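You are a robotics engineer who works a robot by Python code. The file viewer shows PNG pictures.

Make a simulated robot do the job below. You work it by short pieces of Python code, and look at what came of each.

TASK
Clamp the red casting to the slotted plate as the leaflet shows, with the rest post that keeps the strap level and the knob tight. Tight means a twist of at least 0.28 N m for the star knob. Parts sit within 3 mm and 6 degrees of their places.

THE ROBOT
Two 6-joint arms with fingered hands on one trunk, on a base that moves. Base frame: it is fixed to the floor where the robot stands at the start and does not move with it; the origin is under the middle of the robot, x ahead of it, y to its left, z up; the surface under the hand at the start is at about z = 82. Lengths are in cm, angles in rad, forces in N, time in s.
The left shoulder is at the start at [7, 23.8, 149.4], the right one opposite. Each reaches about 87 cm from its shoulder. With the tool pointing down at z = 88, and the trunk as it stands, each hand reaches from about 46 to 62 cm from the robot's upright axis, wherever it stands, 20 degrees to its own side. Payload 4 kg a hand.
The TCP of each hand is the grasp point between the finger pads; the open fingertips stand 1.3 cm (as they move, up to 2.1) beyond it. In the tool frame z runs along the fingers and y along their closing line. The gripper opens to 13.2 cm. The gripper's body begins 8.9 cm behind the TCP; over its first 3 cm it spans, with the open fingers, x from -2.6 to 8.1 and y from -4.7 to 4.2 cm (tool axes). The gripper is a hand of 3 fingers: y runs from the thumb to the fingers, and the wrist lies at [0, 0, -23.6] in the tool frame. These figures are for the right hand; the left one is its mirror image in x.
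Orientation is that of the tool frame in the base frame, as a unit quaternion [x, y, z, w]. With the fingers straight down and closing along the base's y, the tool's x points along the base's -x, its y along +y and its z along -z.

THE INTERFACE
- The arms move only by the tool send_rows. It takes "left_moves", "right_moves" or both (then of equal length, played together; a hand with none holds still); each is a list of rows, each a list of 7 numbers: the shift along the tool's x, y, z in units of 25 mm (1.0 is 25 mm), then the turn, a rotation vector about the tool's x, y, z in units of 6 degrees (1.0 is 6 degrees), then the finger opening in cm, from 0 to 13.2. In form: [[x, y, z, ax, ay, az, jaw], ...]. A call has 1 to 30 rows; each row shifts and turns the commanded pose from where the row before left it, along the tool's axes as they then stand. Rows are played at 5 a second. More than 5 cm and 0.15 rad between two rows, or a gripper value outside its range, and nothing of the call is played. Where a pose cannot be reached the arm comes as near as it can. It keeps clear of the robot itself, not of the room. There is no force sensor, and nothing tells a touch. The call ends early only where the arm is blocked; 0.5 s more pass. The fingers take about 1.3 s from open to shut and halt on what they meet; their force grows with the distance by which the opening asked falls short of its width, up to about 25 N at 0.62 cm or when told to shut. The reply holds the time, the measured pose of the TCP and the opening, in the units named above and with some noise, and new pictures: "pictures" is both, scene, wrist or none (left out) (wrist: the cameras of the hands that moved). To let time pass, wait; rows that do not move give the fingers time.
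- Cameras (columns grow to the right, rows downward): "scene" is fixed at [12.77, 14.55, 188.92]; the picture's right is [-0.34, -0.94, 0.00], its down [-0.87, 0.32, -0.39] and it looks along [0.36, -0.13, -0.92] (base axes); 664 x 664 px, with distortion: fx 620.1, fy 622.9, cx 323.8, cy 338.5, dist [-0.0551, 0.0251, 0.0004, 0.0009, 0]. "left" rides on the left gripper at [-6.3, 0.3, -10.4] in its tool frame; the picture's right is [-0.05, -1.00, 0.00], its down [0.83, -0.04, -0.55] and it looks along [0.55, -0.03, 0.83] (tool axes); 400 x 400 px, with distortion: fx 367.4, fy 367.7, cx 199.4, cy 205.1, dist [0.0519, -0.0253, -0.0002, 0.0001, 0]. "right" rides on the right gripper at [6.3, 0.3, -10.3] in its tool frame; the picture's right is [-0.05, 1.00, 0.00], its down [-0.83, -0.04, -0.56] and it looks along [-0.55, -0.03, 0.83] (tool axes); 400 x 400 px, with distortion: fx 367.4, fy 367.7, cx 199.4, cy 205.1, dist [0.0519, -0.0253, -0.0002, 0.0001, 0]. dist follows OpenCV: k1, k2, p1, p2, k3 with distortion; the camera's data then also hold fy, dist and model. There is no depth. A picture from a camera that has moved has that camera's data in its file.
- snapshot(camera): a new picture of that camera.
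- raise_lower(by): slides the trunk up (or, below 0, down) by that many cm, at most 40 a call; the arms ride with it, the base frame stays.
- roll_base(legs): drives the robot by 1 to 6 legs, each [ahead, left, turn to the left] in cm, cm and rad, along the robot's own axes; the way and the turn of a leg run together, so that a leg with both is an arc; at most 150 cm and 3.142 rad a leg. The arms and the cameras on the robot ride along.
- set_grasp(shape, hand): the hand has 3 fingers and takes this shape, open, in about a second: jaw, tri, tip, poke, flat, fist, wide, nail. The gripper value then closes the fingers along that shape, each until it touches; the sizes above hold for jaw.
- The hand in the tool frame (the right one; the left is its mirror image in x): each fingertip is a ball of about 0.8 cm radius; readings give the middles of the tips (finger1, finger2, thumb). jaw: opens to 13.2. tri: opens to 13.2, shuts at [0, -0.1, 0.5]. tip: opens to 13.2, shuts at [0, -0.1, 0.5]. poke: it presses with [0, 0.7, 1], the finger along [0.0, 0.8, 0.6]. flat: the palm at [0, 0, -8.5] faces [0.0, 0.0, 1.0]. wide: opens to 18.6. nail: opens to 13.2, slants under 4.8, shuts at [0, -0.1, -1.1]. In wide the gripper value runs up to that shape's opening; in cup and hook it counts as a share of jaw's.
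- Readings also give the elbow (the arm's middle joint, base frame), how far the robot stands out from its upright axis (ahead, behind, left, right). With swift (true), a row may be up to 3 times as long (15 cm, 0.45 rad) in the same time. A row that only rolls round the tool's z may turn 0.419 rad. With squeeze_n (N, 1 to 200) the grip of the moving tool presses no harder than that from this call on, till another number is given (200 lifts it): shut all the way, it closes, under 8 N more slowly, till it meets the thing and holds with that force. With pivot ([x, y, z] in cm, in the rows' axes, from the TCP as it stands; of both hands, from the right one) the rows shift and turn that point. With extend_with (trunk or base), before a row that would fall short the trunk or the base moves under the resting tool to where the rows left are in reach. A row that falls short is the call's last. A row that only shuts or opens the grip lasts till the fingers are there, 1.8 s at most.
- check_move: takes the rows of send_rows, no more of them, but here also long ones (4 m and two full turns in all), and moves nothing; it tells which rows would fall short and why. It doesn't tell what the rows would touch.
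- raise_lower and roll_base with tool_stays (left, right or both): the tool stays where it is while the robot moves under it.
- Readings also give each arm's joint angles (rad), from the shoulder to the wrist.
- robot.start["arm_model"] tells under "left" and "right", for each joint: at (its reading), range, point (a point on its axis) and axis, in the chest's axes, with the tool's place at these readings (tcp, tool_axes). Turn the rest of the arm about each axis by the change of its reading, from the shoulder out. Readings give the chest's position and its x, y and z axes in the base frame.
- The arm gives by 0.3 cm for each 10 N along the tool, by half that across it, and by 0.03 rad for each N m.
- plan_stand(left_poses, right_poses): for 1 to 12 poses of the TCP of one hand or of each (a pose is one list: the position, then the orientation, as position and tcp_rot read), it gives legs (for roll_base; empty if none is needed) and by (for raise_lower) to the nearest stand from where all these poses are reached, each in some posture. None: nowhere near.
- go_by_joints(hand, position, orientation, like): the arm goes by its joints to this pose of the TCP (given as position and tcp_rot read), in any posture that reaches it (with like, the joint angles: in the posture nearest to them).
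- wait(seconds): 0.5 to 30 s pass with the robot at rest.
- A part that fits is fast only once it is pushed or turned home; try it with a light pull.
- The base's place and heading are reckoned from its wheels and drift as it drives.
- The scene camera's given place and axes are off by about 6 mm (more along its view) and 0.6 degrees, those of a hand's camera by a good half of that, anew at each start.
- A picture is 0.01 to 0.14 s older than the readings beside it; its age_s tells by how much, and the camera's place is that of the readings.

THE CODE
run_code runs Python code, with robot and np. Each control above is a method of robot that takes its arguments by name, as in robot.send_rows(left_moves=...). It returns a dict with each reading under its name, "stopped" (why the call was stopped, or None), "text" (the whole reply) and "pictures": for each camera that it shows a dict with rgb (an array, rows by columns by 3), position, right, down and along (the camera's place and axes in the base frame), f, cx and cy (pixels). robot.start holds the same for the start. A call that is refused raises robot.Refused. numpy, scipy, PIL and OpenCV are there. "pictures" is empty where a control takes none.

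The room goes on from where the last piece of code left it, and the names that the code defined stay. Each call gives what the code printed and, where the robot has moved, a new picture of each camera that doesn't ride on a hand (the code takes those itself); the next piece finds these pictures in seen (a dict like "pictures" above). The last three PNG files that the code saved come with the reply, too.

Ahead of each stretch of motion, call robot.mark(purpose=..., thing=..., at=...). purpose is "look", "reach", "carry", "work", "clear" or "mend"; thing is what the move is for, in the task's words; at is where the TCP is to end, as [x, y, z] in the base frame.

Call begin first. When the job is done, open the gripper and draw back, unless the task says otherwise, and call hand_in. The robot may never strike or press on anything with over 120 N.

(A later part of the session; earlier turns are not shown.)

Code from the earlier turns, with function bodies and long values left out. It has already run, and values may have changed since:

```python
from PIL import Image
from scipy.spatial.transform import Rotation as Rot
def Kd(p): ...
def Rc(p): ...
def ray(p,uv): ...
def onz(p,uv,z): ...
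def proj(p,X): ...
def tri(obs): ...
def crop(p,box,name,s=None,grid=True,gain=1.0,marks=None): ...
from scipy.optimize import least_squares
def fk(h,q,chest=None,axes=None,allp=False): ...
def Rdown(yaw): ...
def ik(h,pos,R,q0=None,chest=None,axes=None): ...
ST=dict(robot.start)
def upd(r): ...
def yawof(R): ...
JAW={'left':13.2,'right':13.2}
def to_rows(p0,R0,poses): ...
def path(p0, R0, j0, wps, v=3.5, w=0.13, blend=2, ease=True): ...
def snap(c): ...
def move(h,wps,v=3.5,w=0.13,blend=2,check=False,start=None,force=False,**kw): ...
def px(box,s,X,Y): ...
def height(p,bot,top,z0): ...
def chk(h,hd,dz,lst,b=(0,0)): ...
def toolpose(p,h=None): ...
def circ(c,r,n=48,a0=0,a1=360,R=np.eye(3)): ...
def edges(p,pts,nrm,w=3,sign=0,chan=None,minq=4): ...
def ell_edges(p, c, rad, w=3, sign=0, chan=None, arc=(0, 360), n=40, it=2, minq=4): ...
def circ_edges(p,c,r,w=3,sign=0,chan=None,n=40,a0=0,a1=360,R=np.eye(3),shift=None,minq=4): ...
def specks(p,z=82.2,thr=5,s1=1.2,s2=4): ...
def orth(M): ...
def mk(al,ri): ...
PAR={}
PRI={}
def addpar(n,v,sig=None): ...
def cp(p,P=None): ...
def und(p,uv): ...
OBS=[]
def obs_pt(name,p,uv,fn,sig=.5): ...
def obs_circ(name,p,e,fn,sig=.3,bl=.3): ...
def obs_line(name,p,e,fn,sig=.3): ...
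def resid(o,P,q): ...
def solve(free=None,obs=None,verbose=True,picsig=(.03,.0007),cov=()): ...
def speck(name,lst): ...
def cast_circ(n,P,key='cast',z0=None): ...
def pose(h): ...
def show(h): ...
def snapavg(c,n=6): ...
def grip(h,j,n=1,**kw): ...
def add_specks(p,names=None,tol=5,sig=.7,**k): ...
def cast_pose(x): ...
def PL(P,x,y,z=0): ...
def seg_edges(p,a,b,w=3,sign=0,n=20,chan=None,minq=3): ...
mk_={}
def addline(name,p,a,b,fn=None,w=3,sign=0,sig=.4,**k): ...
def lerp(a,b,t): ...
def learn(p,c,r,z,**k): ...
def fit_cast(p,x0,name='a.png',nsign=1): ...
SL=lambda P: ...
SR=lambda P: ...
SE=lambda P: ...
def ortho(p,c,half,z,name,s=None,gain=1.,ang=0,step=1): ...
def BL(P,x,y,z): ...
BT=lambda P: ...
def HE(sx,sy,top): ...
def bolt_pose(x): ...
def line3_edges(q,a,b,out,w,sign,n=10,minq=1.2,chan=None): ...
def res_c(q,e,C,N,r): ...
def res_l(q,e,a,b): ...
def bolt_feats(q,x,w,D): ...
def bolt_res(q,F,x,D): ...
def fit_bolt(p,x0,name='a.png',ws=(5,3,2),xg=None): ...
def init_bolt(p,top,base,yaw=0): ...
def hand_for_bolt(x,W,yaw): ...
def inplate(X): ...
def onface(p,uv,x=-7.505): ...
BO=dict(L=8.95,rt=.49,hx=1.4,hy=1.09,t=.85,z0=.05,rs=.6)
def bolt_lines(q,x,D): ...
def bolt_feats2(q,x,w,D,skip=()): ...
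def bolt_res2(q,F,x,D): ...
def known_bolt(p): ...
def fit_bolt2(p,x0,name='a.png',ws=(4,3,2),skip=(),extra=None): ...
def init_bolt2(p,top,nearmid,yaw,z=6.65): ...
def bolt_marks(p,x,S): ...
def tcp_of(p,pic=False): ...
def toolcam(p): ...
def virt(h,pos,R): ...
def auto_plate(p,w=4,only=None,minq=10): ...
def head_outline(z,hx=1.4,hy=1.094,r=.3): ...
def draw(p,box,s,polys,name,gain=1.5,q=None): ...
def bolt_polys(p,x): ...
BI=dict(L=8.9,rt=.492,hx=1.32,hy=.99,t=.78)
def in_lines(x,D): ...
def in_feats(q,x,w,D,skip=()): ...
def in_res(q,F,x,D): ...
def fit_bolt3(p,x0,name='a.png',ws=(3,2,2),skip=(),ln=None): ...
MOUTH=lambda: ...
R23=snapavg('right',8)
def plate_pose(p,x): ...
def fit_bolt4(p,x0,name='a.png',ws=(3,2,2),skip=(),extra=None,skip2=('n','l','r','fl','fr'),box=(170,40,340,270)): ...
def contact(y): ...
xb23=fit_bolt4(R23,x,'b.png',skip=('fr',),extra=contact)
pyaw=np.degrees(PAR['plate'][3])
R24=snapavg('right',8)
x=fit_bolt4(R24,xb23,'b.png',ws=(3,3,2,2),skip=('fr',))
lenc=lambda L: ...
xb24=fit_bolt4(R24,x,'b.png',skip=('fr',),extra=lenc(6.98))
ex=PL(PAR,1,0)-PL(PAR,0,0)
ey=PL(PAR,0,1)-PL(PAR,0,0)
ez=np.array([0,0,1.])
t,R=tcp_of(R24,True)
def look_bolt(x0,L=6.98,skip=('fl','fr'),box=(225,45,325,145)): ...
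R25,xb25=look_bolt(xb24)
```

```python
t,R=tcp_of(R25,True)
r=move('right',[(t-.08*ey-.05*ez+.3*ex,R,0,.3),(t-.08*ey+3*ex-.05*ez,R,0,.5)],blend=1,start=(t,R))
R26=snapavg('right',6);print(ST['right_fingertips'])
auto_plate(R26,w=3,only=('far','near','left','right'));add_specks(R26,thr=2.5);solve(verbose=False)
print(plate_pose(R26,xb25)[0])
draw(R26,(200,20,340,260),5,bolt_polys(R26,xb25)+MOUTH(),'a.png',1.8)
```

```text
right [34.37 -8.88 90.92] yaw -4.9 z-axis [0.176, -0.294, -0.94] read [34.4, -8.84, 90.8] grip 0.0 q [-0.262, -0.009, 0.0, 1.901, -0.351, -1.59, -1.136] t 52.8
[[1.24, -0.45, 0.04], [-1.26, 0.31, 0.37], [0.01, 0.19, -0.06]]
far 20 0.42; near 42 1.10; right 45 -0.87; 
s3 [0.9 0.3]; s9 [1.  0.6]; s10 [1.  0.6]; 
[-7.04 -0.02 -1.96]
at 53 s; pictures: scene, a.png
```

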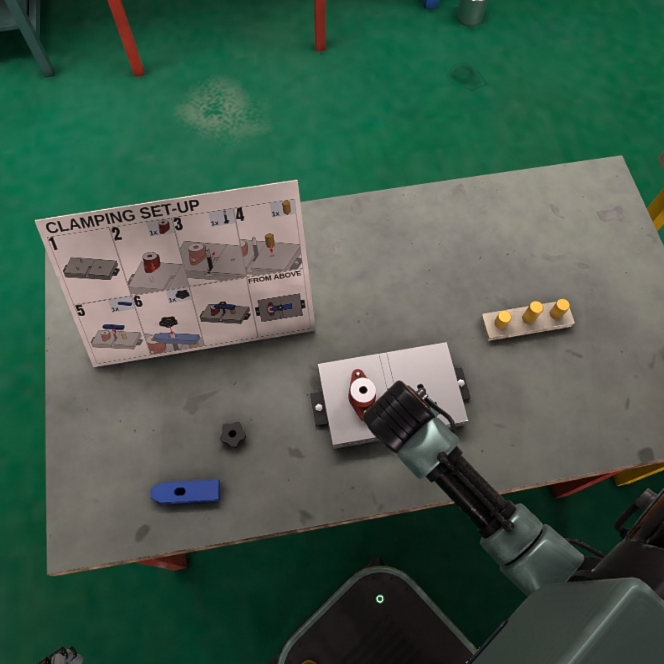

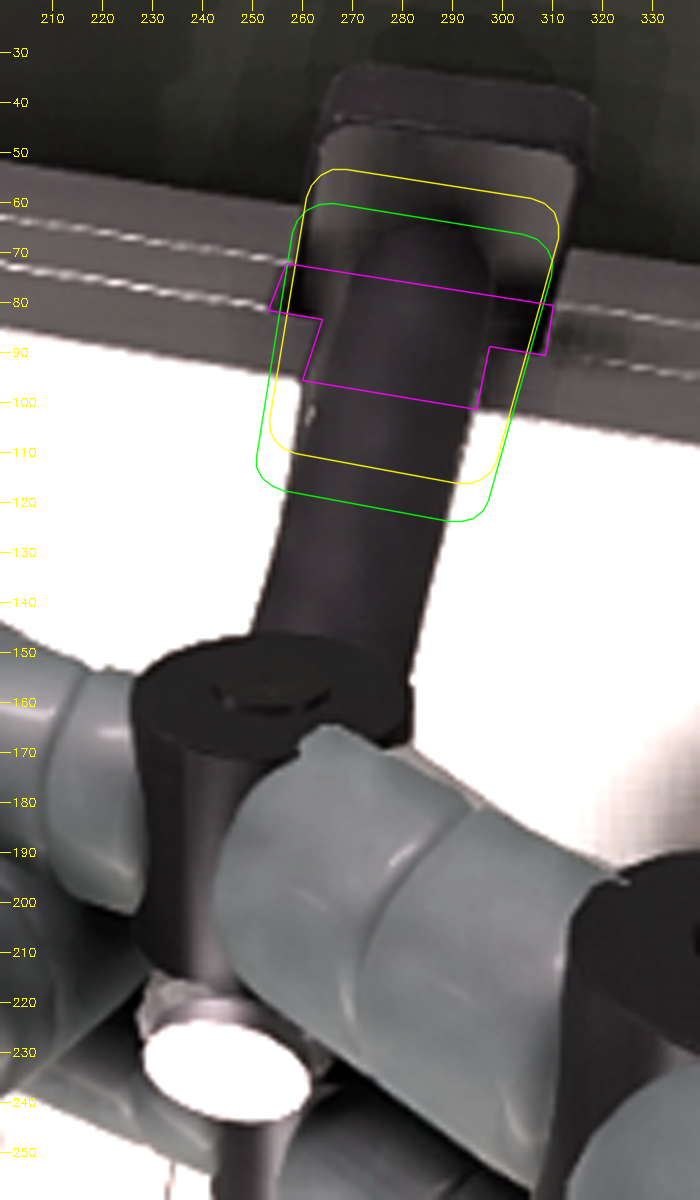

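```python
print(r['text'][:100],r['stopped']);print([l for l in r['text'].split('\n') if 'right' in l])
print(robot.check_move(right_moves=[[0,0,0,0,0,0,0]])['text'])
t,R=pose('right');print([np.round(np.array(ST['right_position'])+Rot.from_quat(ST['right_tcp_rot']).as_matrix()@f,2) for f in ST['right_fingertips']])
x=init_bolt2(R26,(244.5,233),(293,34.5),np.radians(6),z=6.3)
xb26=fit_bolt4(R26,x,'b.png',ws=(3,3,2,2),skip=('fl','fr'),extra=lenc(6.98),box=(170,20,340,270))
```

```text
clock: 52.8
left_position: [12.4, 49.73, 95.11]
left_tcp_rot: [0.623, 0.782, 0.003, 0.002]
left_grip None
['right_position: [34.4, -8.84, 90.8]', 'right_tcp_rot: [0.029, 0.984, -0.147, 0.092]', 'right_grip_width: 0.0', 'right_shape: jaw', 'right_fingertips: [[1.24, -0.45, 0.04], [-1.26, 0.31, 0.37], [0.01, 0.19, -0.06]]', 'right_joint angles: [-0.262, -0.009, 0.0, 1.901, -0.351, -1.59, -1.136]', 'right_elbow: [1.1, -14.16, 113.84]', "right joints allow a turn about the tool's z of: [4.014, -1.745]"]
every row is in reach
right fingertips at the last pose, as now bent (base frame): [[34.6, -9.3, 90.5], [37.0, -8.9, 90.5], [35.8, -9.1, 90.6]]
[array([33.15, -9.24, 90.66]), array([35.73, -8.69, 90.6 ]), array([34.4 , -8.64, 90.8 ])]
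head [2.54 3.8  6.27] len 6.98 tilt [-17.32  19.43] yaw 5.1 grip [0.25 1.76] rms 0.59 | plate [-8.02  0.06 -1.95] rot [-0.02  8.16  0.49] nose [-6.63  0.07 -2.15]
at 55 s; pictures: scene, b.png
```

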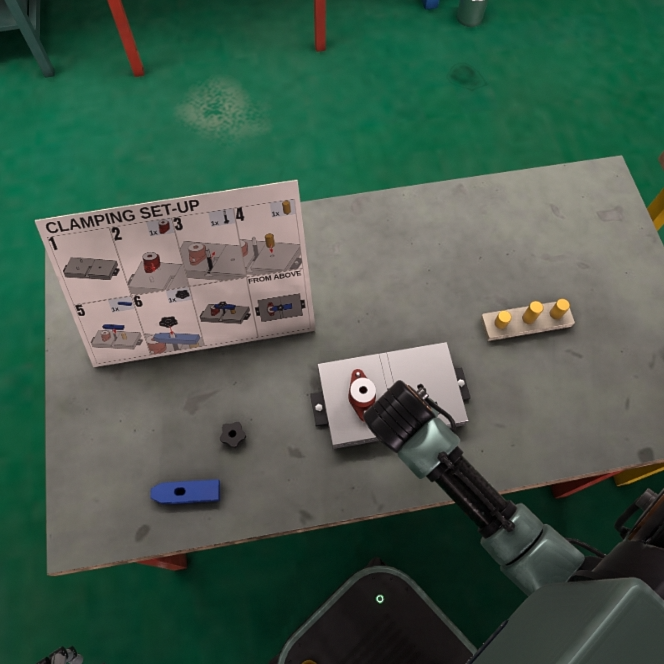

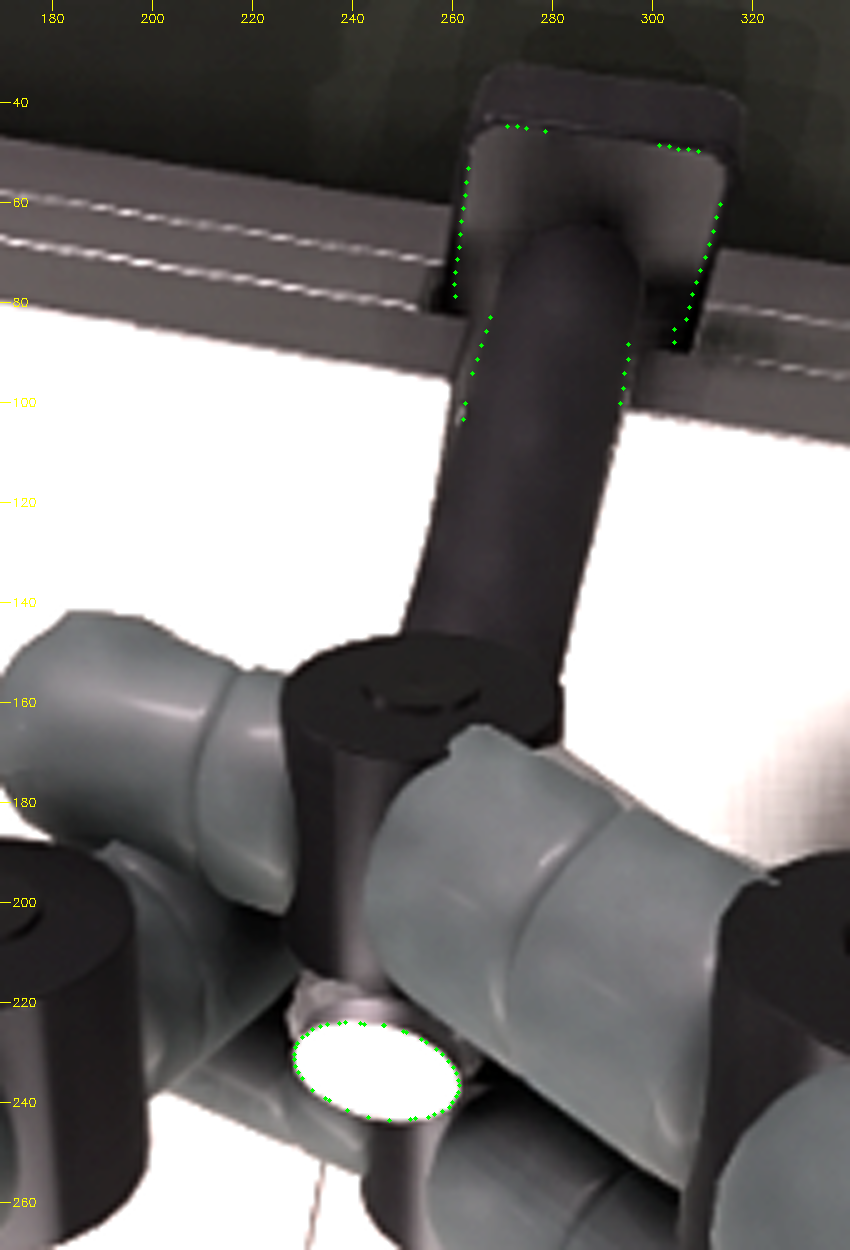

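```python
x=fit_bolt4(R26,xb26,'b.png',ws=(2,2),skip=('fl','fr'),box=(170,20,340,270))
t,R=tcp_of(R26,True); tc=t+1.42*ex-.02*ey; Rc_=tcp_of(R25,True)[1]
xm=(x+xb26)/2; C,W=plate_pose(R26,xm); print(C)
p1,R1_=hand_for_bolt(xm,PL(PAR,C[0]+.05,0,-1.95),pyaw); print(p1,R1_[:,2])
print(robot.check_move(right_moves=to_rows(tc,Rc_,[(t-.1*ex,R,0),(p1,R1_,0)]))['text'])
A=np.array(ST['chest axes']).T
for dz in(0,4): print(ik('right',p1,R1_,q0=ST['right_joint angles'],chest=np.array(ST['chest position'])+[0,0,dz],axes=A))
robot.mark(purpose='mend',thing='T-bolt wedged in the slot',at=[float(v) for v in p1])
r=move('right',[(t-.05*ex,R,0,.6)],blend=1,start=(tc,Rc_))
R27=snapavg('right',6);print(ST['right_fingertips'])
auto_plate(R27,w=3,only=('far','near','left','right'));add_specks(R27,thr=2.5);solve(verbose=False)
xb27=fit_bolt4(R27,xm,'b.png',ws=(3,3,2,2),skip=('fl','fr'),box=(170,20,340,270))
```

```text
head [2.56 3.75 6.05] len 6.67 tilt [-17.16  17.92] yaw 5.3 grip [0.54 1.82] rms 0.25 | plate [-8.08  0.06 -1.73] rot [-0.05  6.66  0.56] nose [-6.69  0.08 -1.9 ]
[-8.05  0.06 -1.84]
[33.39 -8.84 90.93] [ 0.29 -0.32 -0.9 ]
every row is in reach
right fingertips at the last pose, as now bent (base frame): [[32.3, -9.1, 90.4], [34.7, -8.7, 90.7], [33.5, -8.7, 90.7]]
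(array([-0.35, -0.09,  0.  ,  1.94, -0.49, -1.43, -1.1 ]), np.float64(2.4999866891978298e-11))
(array([-0.33, -0.08,  0.  ,  1.8 , -0.49, -1.33, -1.04]), np.float64(1.9581761733658136e-10))
right [34.08 -8.96 90.94] yaw -4.9 z-axis [0.18, -0.296, -0.938] read [34.13, -8.67, 90.82] grip 0.0 q [-0.279, -0.028, 0.0, 1.92, -0.377, -1.581, -1.143] t 58.5
[[1.22, -0.19, 0.33], [-1.27, 0.45, 0.47], [0.0, -0.14, 0.17]]
far 20 -0.08; near 42 -0.46; right 45 0.08; 
s3 [ 0.1 -0.1]; s9 [ 0.2 -0. ]; s10 [ 0.2 -0. ]; 
head [2.4  3.79 6.05] len 6.65 tilt [-17.3   17.37] yaw 4.9 grip [0.44 1.84] rms 0.31 | plate [-8.09  0.06 -1.72] rot [0.06 5.88 1.13] nose [-6.69  0.09 -1.87]
at 59 s; pictures: scene, b.png
```

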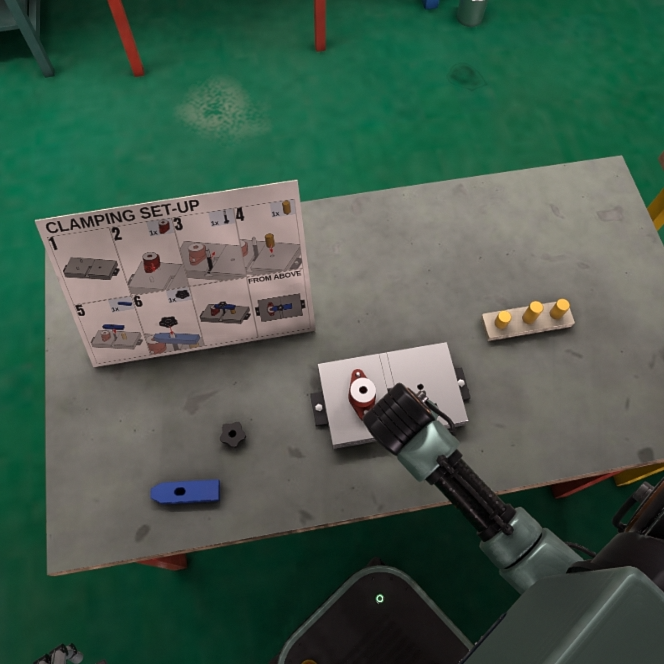

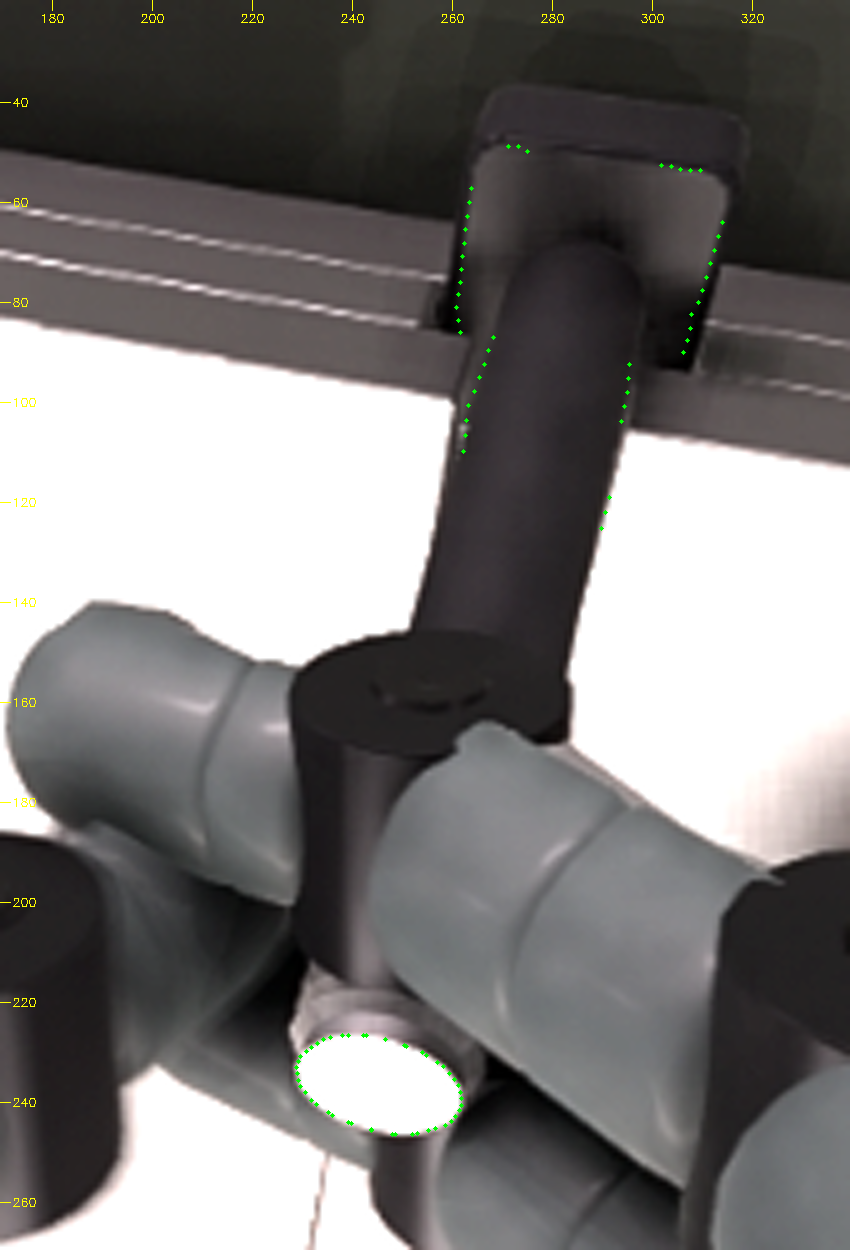

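```python
xb27=fit_bolt4(R27,xb27,None,ws=(2,),skip=('fl','fr'),extra=lenc(6.78))
C,W=plate_pose(R27,xb27)
def bolt_goal(x,C,pitch=0):
    c,Rb=bolt_pose(x); R=Rot.from_euler('z',pyaw,degrees=True).as_matrix()@Rot.from_euler('y',pitch,degrees=True).as_matrix()@Rb.T; return PL(PAR,*C)-R@c,R
r=move('right',[(*bolt_goal(xb27,(C[0]+.05,0,C[2]-.05),-1),0,.3),(*bolt_goal(xb27,(C[0]+.45,0,C[2]-.05),-1),0,.2)],w=.04,blend=1,start=tcp_of(R27,True))
def look_bolt(x0,L=None,skip=('fl','fr'),box=(170,20,340,270)):
    p=snapavg('right',6);print(ST['right_fingertips'])
    auto_plate(p,w=3,only=('far','near','left','right'));add_specks(p,thr=2.5);solve(verbose=False)
    x=fit_bolt4(p,x0,'b.png',ws=(4,3,3,2,2),skip=skip,box=box,extra=None if L is None else lenc(L))
    print(robot.check_move(right_moves=[[0,0,0,0,0,0,JAW['right']]])['text'],np.round(np.array(ST['right_position'])+Rot.from_quat(ST['right_tcp_rot']).as_matrix()@ST['right_fingertips'][2],2))
    return p,x
R28,xb28=look_bolt(xb27)
```

```text
head [2.39 3.81 6.14] len 6.78 tilt [-17.36  17.98] yaw 4.8 grip [0.33 1.82] rms 0.35 | plate [-8.06  0.06 -1.81] rot [0.08 6.48 1.18] nose [-6.67  0.09 -1.97]
right [33.69 -8.9  90.87] yaw -8.5 z-axis [0.285, -0.326, -0.901] read [33.56, -8.74, 90.8] grip 0.0 q [-0.36, -0.108, 0.0, 1.951, -0.522, -1.433, -1.093] t 62.1
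[[1.26, -0.45, 0.13], [-1.17, 0.17, 0.58], [-0.08, 0.27, 0.06]]
far 8 0.30; near 43 1.18; right 50 0.17; 
s3 [0.1 0.1]; s9 [ 0. -0.]; 
head [2.3  3.82 5.98] len 6.60 tilt [-18.48  16.89] yaw 7.3 grip [0.41 1.76] rms 0.18 | plate [-7.52  0.06 -1.87] rot [ 0.98 -1.62 -2.49] nose [-6.12  0.   -1.83]
every row is in reach
right fingertips at the last pose, as now bent (base frame): [[32.6, -9.2, 90.4], [35.1, -8.8, 90.8], [33.8, -8.6, 90.7]] [33.69 -8.51 90.69]
at 62 s; pictures: scene, b.png
```

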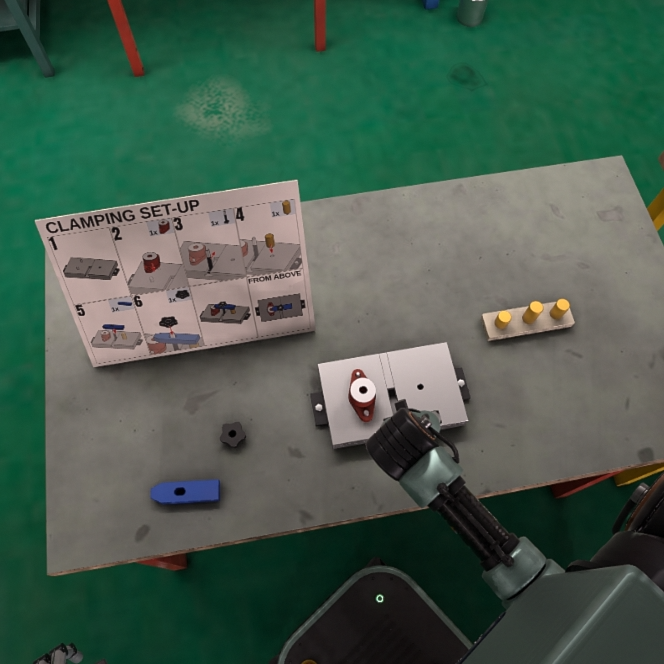

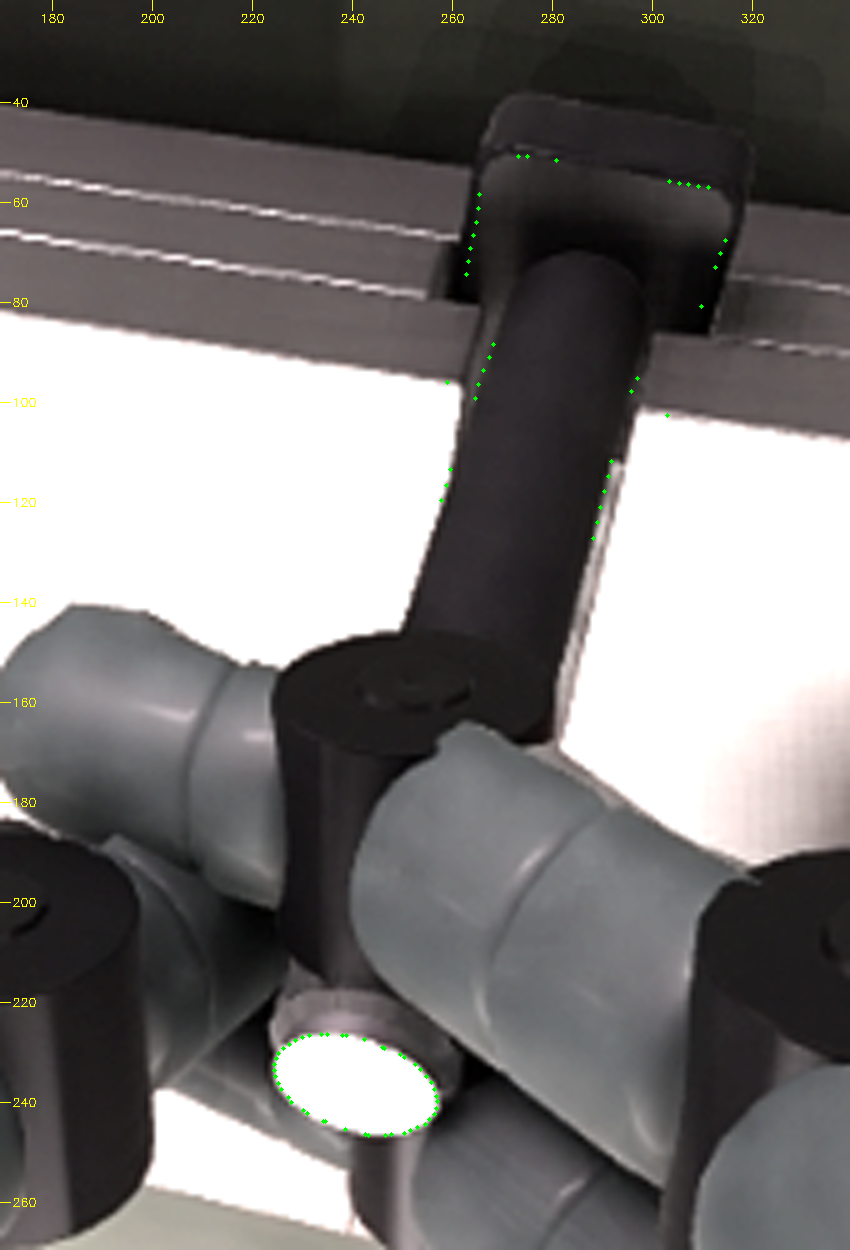

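```python
robot.mark(purpose='work',thing='T-bolt into the slot',at=[41.1,-10,90.9])
t,R=tcp_of(R28,True)
r=move('right',[(t+.8*ex-.04*ey,R,0,.27)],blend=1,start=(t,R))
R29,xb29=look_bolt(xb28,L=6.65)
```

```text
right [34.42 -9.05 90.93] yaw -8.5 z-axis [0.284, -0.326, -0.902] read [34.37, -9.02, 90.89] grip 0.0 q [-0.34, -0.087, 0.0, 1.939, -0.504, -1.445, -1.089] t 63.5
[[1.15, -0.33, 0.34], [-1.17, 0.17, 0.58], [-0.04, 0.18, 0.27]]
far 10 -0.16; near 38 -0.42; right 50 -0.58; 
s3 [ 0.6 -0.2]; s9 [ 0.4 -0.3]; 
head [2.46 3.87 5.97] len 6.65 tilt [-18.98  18.05] yaw 8.7 grip [0.43 1.75] rms 0.31 | plate [-6.9   0.06 -1.82] rot [ 1.38 -0.37 -4.02] nose [-5.51 -0.03 -1.81]
every row is in reach
right fingertips at the last pose, as now bent (base frame): [[33.4, -9.3, 90.3], [35.8, -9.0, 90.8], [34.6, -8.9, 90.7]] [34.51 -8.94 90.61]
at 64 s; pictures: scene, b.png
```

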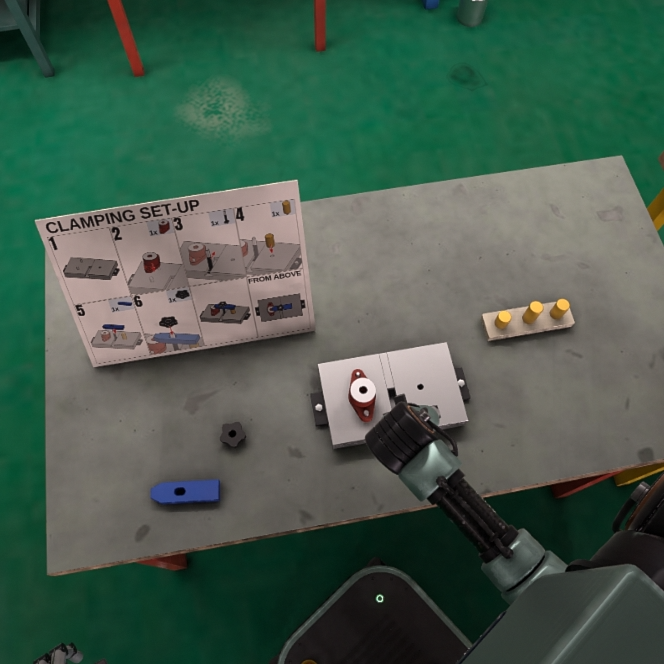

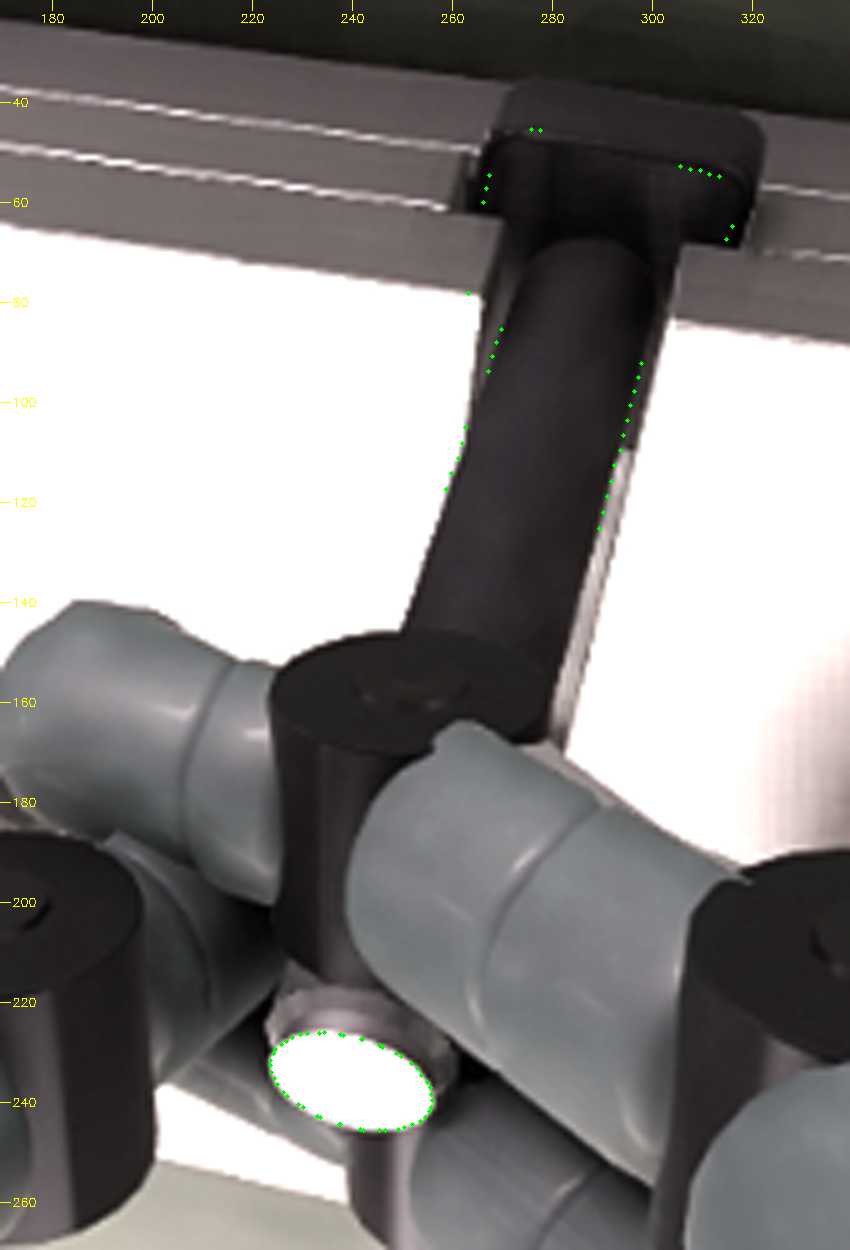

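```python
C,W=plate_pose(R29,xb29)
r=move('right',[(*bolt_goal(xb29,(C[0]+.2,.02,C[2]-.03),-1.5),0,.3),(*bolt_goal(xb29,(C[0]+1.1,.02,C[2]-.03),-1.5),0,.3)],w=.04,blend=1,start=tcp_of(R29,True))
R30,xb30=look_bolt(xb29,L=6.65)
```

```text
right [35.58 -9.13 90.94] yaw -5.1 z-axis [0.324, -0.333, -0.886] read [35.48, -9.06, 90.94] grip 0.0 q [-0.332, -0.084, 0.0, 1.922, -0.527, -1.403, -1.143] t 65.8
[[1.15, -0.33, 0.34], [-1.25, 0.23, 0.62], [-0.04, 0.18, 0.27]]
far 9 -0.43; near 32 -1.39; right 49 -1.12; 

head [2.62 3.79 5.94] len 6.65 tilt [-18.84  18.86] yaw 13.5 grip [0.51 1.69] rms 0.35 | plate [-5.82 -0.14 -1.8 ] rot [-0.29 -1.04 -5.08] nose [-4.43 -0.27 -1.78]
every row is in reach
right fingertips at the last pose, as now bent (base frame): [[34.5, -9.4, 90.3], [36.9, -9.0, 90.8], [35.7, -8.9, 90.7]] [35.62 -8.98 90.66]
at 66 s; pictures: scene, b.png
```

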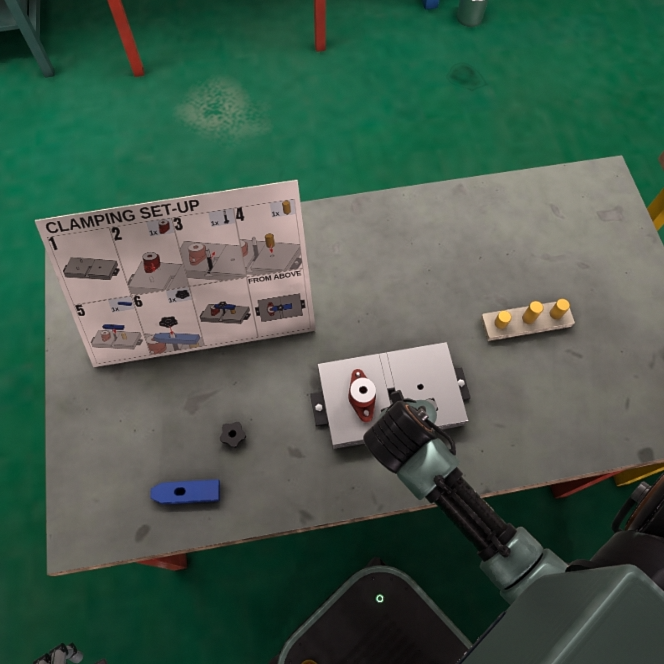

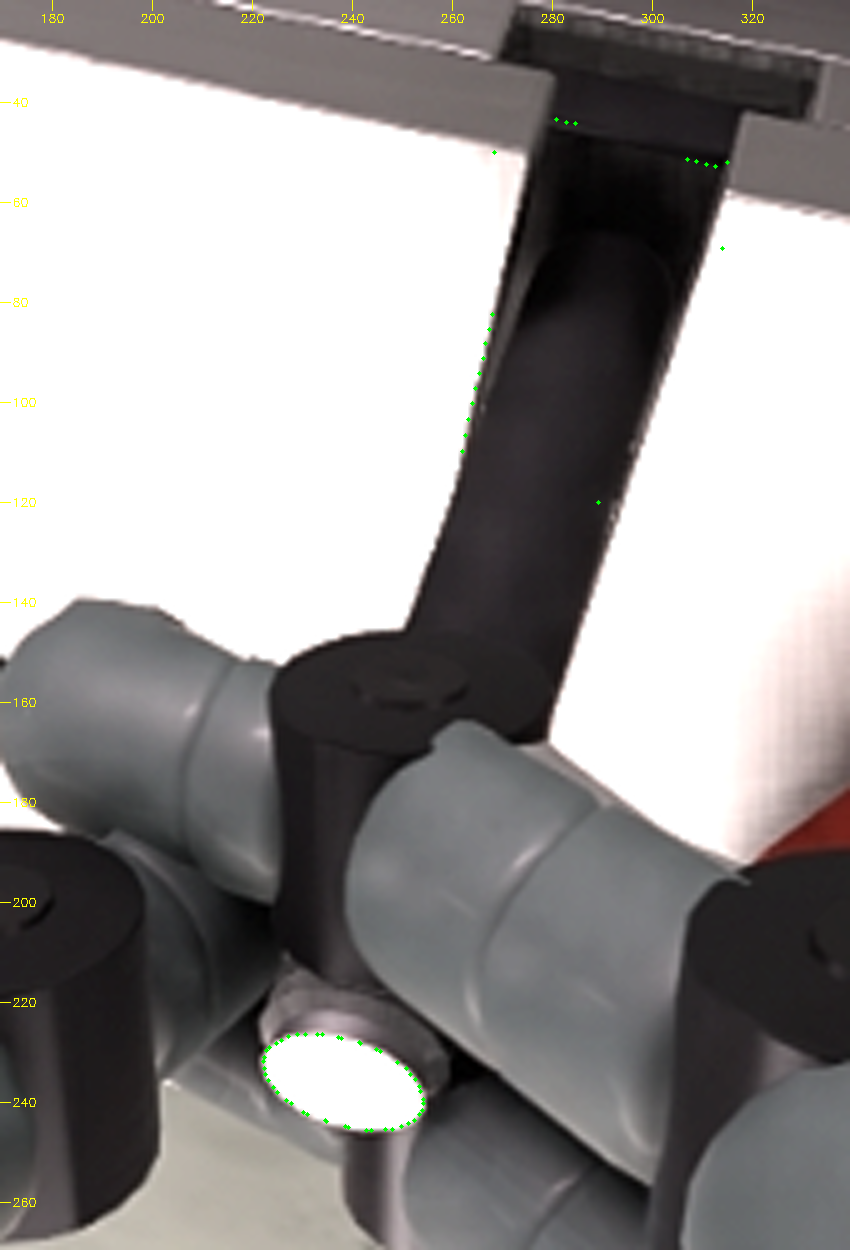

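```python
def slide(dx,pitch=0.,dy=0,dz=0,v=.37):
    t,R=pose('right'); c,_=bolt_pose(xb30); H=t+R@c
    R2_=Rot.from_rotvec(ey*np.radians(pitch)).as_matrix()@R; t2=H+dx*ex+dy*ey+dz*ez-R2_@c
    move('right',[(t2,R2_,0,v)],blend=1,start=(t,R),w=.03)
    t3,R3_=pose('right'); lag=(t2-t3)@ex; print('lag %.2f'%lag,'head if rigid',inplate(t3+R3_@c)); return lag
ims=[];tot=0
for i in range(4):
    tot+=slide(1.1,-.5)
    p=snapavg('right',3); ims.append(crop(p,(215,10,335,270),'b.png',s=3,gain=2.2))
    if tot>.25: break
Image.fromarray(np.hstack(ims)).save('a.png');R31=p;print(ST['right_fingertips'])
```

```text
right [36.77 -9.39 91.  ] yaw -5.2 z-axis [0.332, -0.332, -0.883] read [36.6, -9.26, 90.84] grip 0.0 q [-0.309, -0.058, 0.0, 1.906, -0.506, -1.405, -1.131] t 67.5
lag -0.17 head if rigid [-4.56 -0.13 -1.76]
right [37.84 -9.47 90.96] yaw -5.3 z-axis [0.338, -0.335, -0.879] read [37.69, -9.44, 90.99] grip 0.0 q [-0.283, -0.042, 0.0, 1.883, -0.499, -1.407, -1.126] t 68.8
lag -0.04 head if rigid [-3.43 -0.05 -1.81]
right [38.6  -9.67 90.88] yaw -5.5 z-axis [0.345, -0.331, -0.879] read [38.59, -9.56, 90.84] grip 0.0 q [-0.264, -0.021, 0.0, 1.866, -0.48, -1.401, -1.117] t 70.0
lag 0.25 head if rigid [-2.6  -0.07 -1.88]
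right [ 39.62 -10.05  90.92] yaw -5.6 z-axis [0.351, -0.335, -0.875] read [39.67, -9.73, 90.9] grip 0.0 q [-0.239, -0.002, 0.0, 1.843, -0.468, -1.403, -1.11] t 71.0
lag -0.03 head if rigid [-1.47 -0.29 -1.85]
[[1.24, -0.41, 0.32], [-1.25, 0.23, 0.62], [-0.04, 0.18, 0.27]]
at 71 s; pictures: scene, b.png, a.png
```

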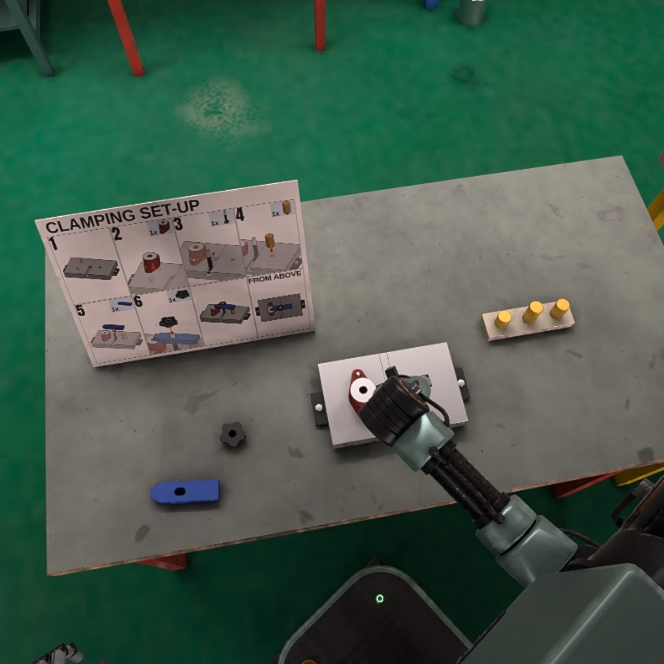

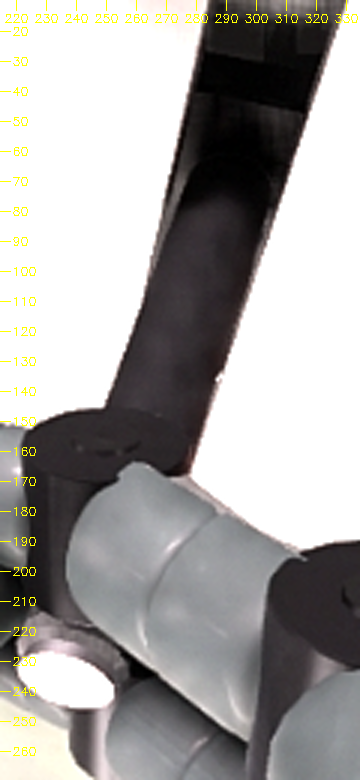

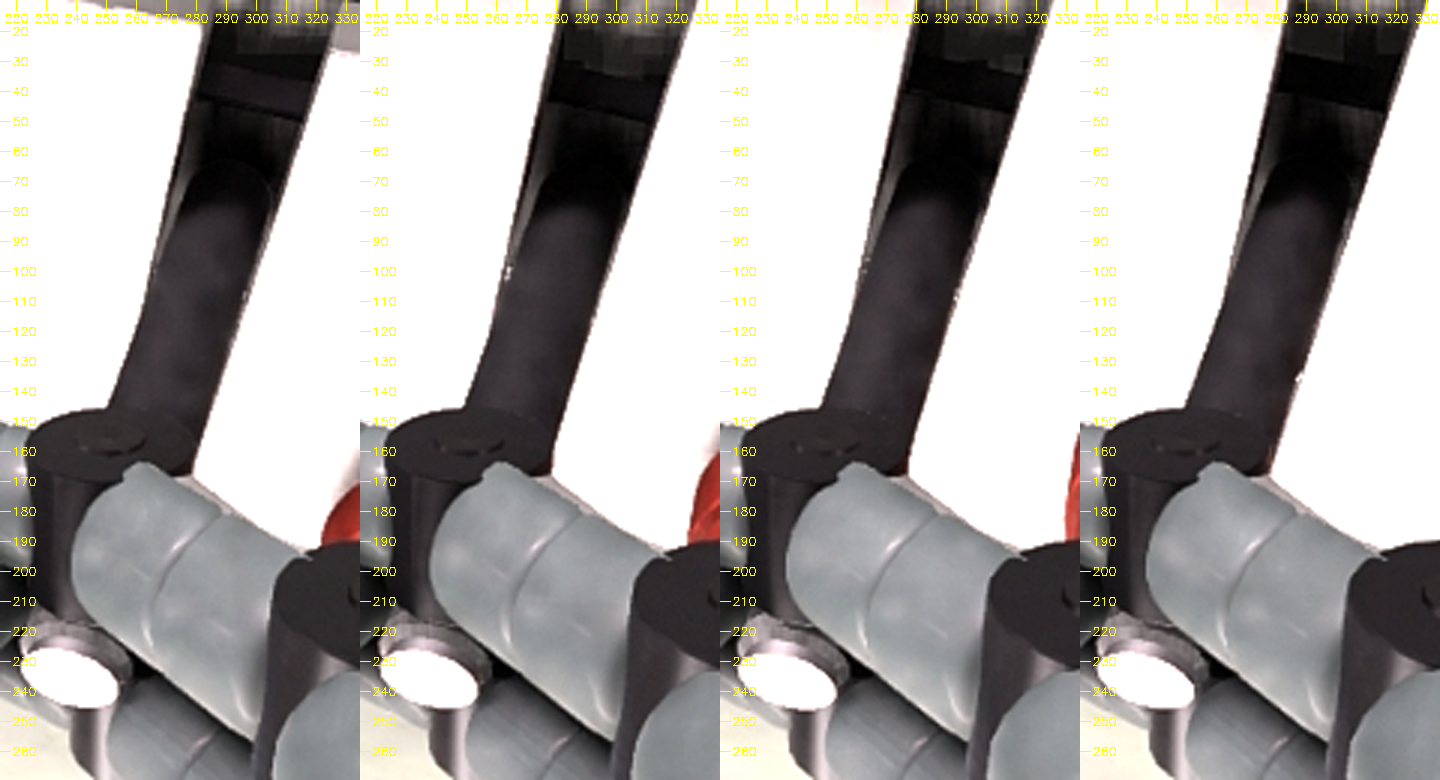

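```python
R31=snapavg('right',10)
auto_plate(R31,w=4);solve(verbose=False)
crop(R31,(265,10,335,90),'a.png',s=12,gain=4)
crop(R31,(0,0,400,400),'b.png',s=2,marks=np.vstack(mk_[id(R31)]))
def bolt_in_slot(p,rear_uv,top_uv):
    q=cp(p); a=inplate(onz(q,rear_uv,PAR['plate'][2]-1.98+.72)); b=inplate(onz(q,top_uv,PAR['plate'][2]-1.95+8.95)); print('rear edge',a,'-> centre x %.2f'%(a[0]+1.38),'top',b)
bolt_in_slot(R30,(297,48),(238.3,235.5))
bolt_in_slot(R31,(299,43.5),(237,236.3))
```

```text
far 16 -1.72; right 49 1.51; SL 22 3.61; SR 16 3.64; 
rear edge [-6.99  0.03 -1.26] -> centre x -5.61 top [-5.76 -0.08  7.  ]
rear edge [-2.81  0.04 -1.26] -> centre x -1.43 top [-1.56 -0.17  7.  ]
at 71 s; pictures: a.png, b.png
```

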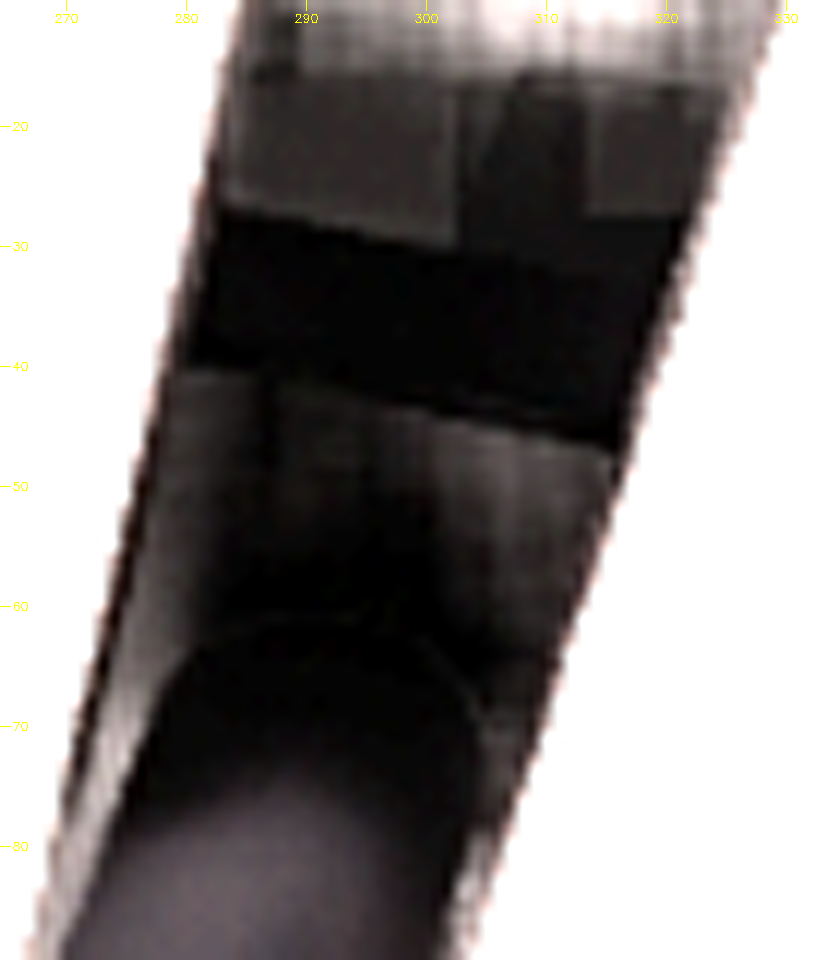

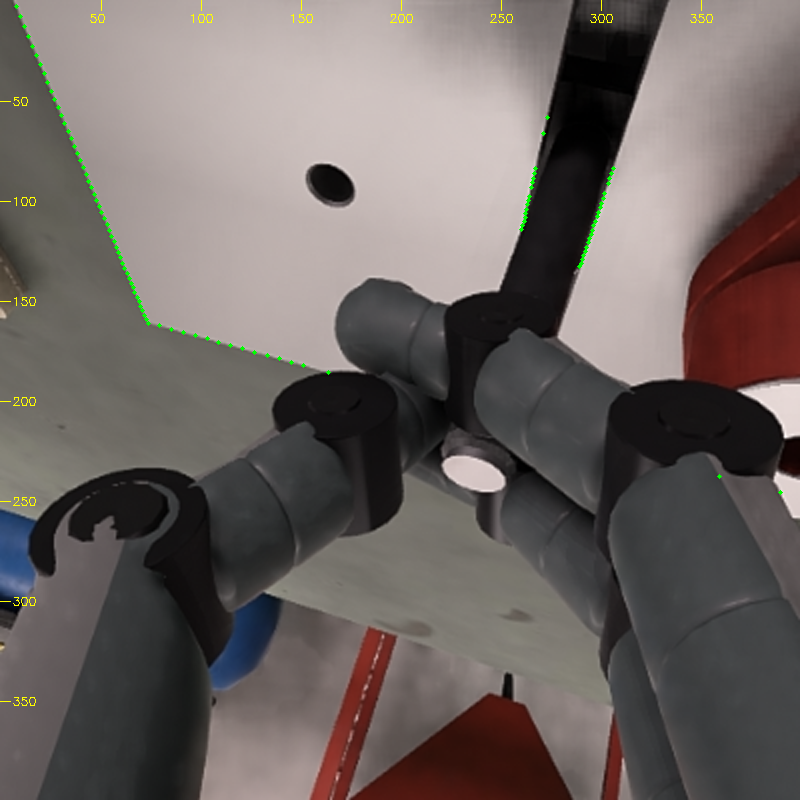

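```python
OBS[:]=[o for o in OBS if o['p'] is not R31]
slide(.85,-.4,dy=.1);slide(.8,0,v=.27)
R32=snapavg('right',10)
PRI['pic%d'%id(R32)]=(np.zeros(6),np.array([.1]*3+[.002]*3));PAR['pic%d'%id(R32)]=np.zeros(6)
auto_plate(R32,w=6,only=('right','SL','SR'))
HO=lambda P:(PL(P,P['hole'][0],P['hole'][1]),P['hole'][2])
e=circ_edges(cp(R32),HO(PAR)[0],.52,w=6,sign=1,n=24);obs_circ('hole',R32,e,HO,sig=.6,bl=1.)
solve(cov=['hole'])
crop(R32,(265,10,335,90),'a.png',s=12,gain=4)
crop(R32,(0,0,400,400),'b.png',s=2,marks=np.vstack(mk_[id(R32)]+[e]))
```

```text
right [40.57 -9.98 90.94] yaw -5.8 z-axis [0.358, -0.338, -0.87] read [40.35, -9.81, 90.93] grip 0.0 q [-0.218, 0.005, 0.0, 1.824, -0.469, -1.4, -1.108] t 72.1
lag -0.12 head if rigid [-0.5  -0.08 -1.77]
right [41.16 -9.97 90.93] yaw -5.8 z-axis [0.355, -0.336, -0.872] read [40.97, -9.96, 90.88] grip 0.0 q [-0.202, 0.017, 0.0, 1.81, -0.457, -1.403, -1.107] t 73.1
lag 0.21 head if rigid [ 0.06  0.04 -1.78]
right 49 -1.46; SL 47 -1.15; SR 48 -1.19; 
chi2 135.1293690781921 2929
  res s11 right [16] 0.83
hole [-0.023, -5.192, 0.563] +- [0.035, 0.019, 0.035]
at 73 s; pictures: scene, a.png, b.png
```

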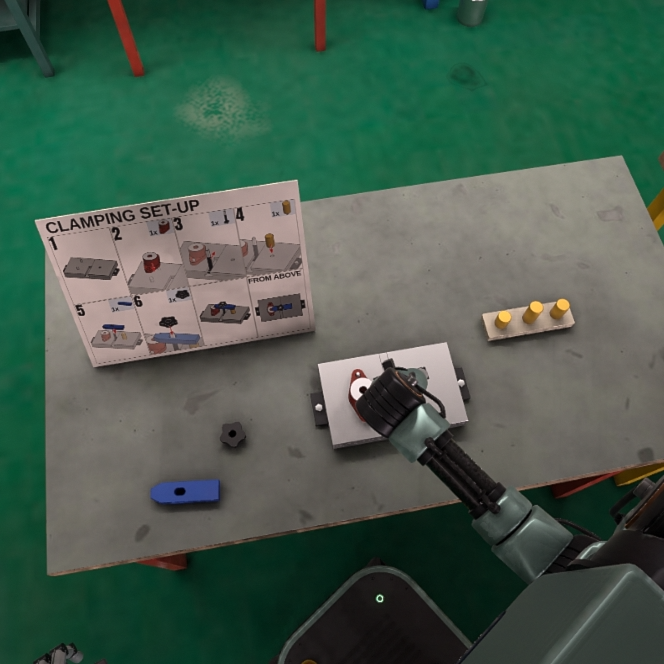

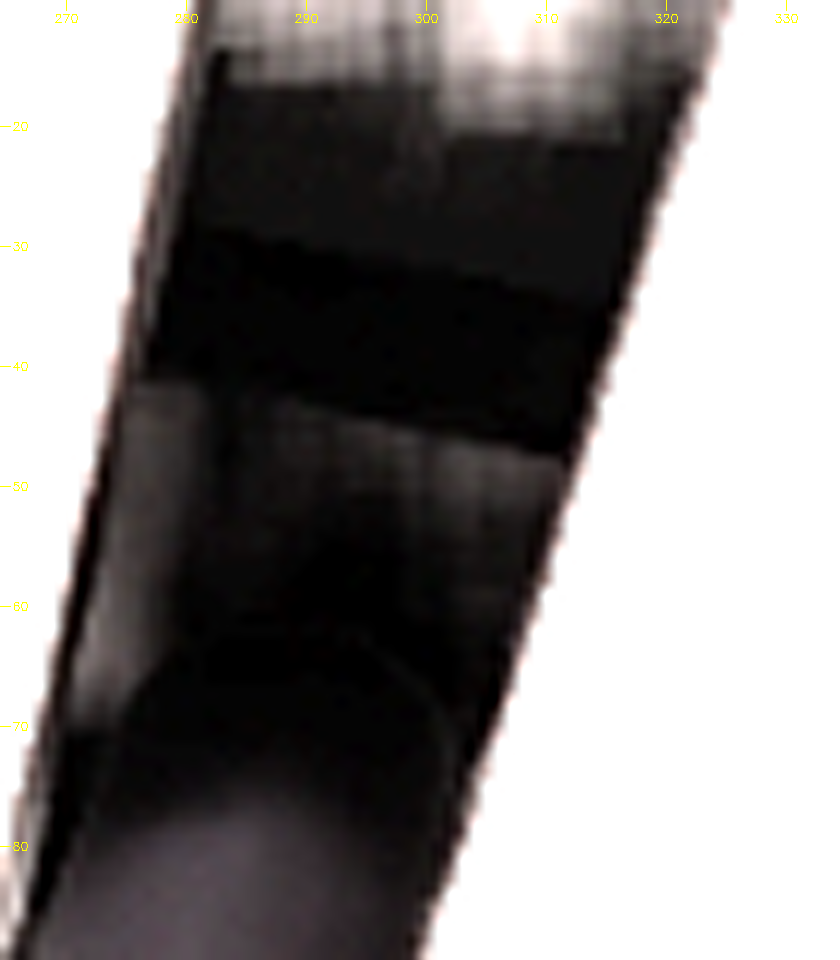

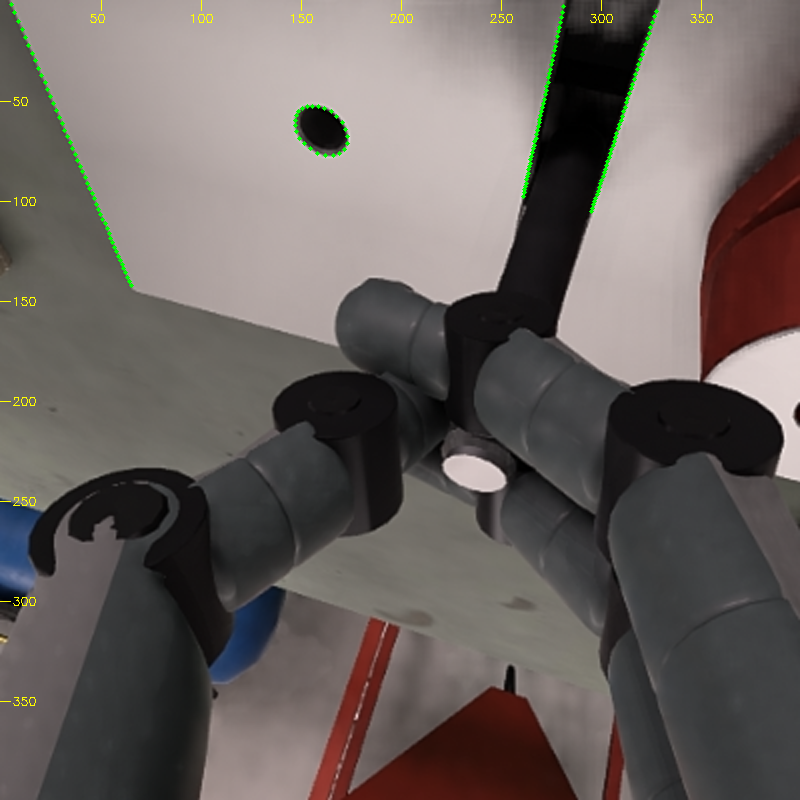

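```python
bolt_in_slot(R32,(295,44.3),(237.3,235.8));print(PAR['pic%d'%id(R32)],ST['right_fingertips'])
t,R=tcp_of(R32,True);print('TCP',inplate(t),[inplate(t+R@f) for f in ST['right_fingertips']])
for z in (-1,-1.5,-2): print(z,R.T@(PL(PAR,0,0,0)+(0,0,1)*np.array(5.6-z)-t))
```

```text
rear edge [-1.36  0.04 -1.26] -> centre x 0.02 top [-0.22 -0.    7.  ]
[-0.09  0.02  0.07 -0.    0.   -0.  ] [[1.24, -0.41, 0.32], [-1.25, 0.23, 0.62], [-0.04, 0.18, 0.27]]
TCP [ 0.2  -1.47  5.59] [array([-0.77, -2.18,  4.99]), array([ 1.57, -1.18,  5.43]), array([ 0.33, -1.37,  5.31])]
-1 [-0.47  1.08 -1.36]
-1.5 [-0.65  0.91 -1.79]
-2 [-0.84  0.75 -2.23]
at 73 s; pictures: none, as the robot has not moved
```

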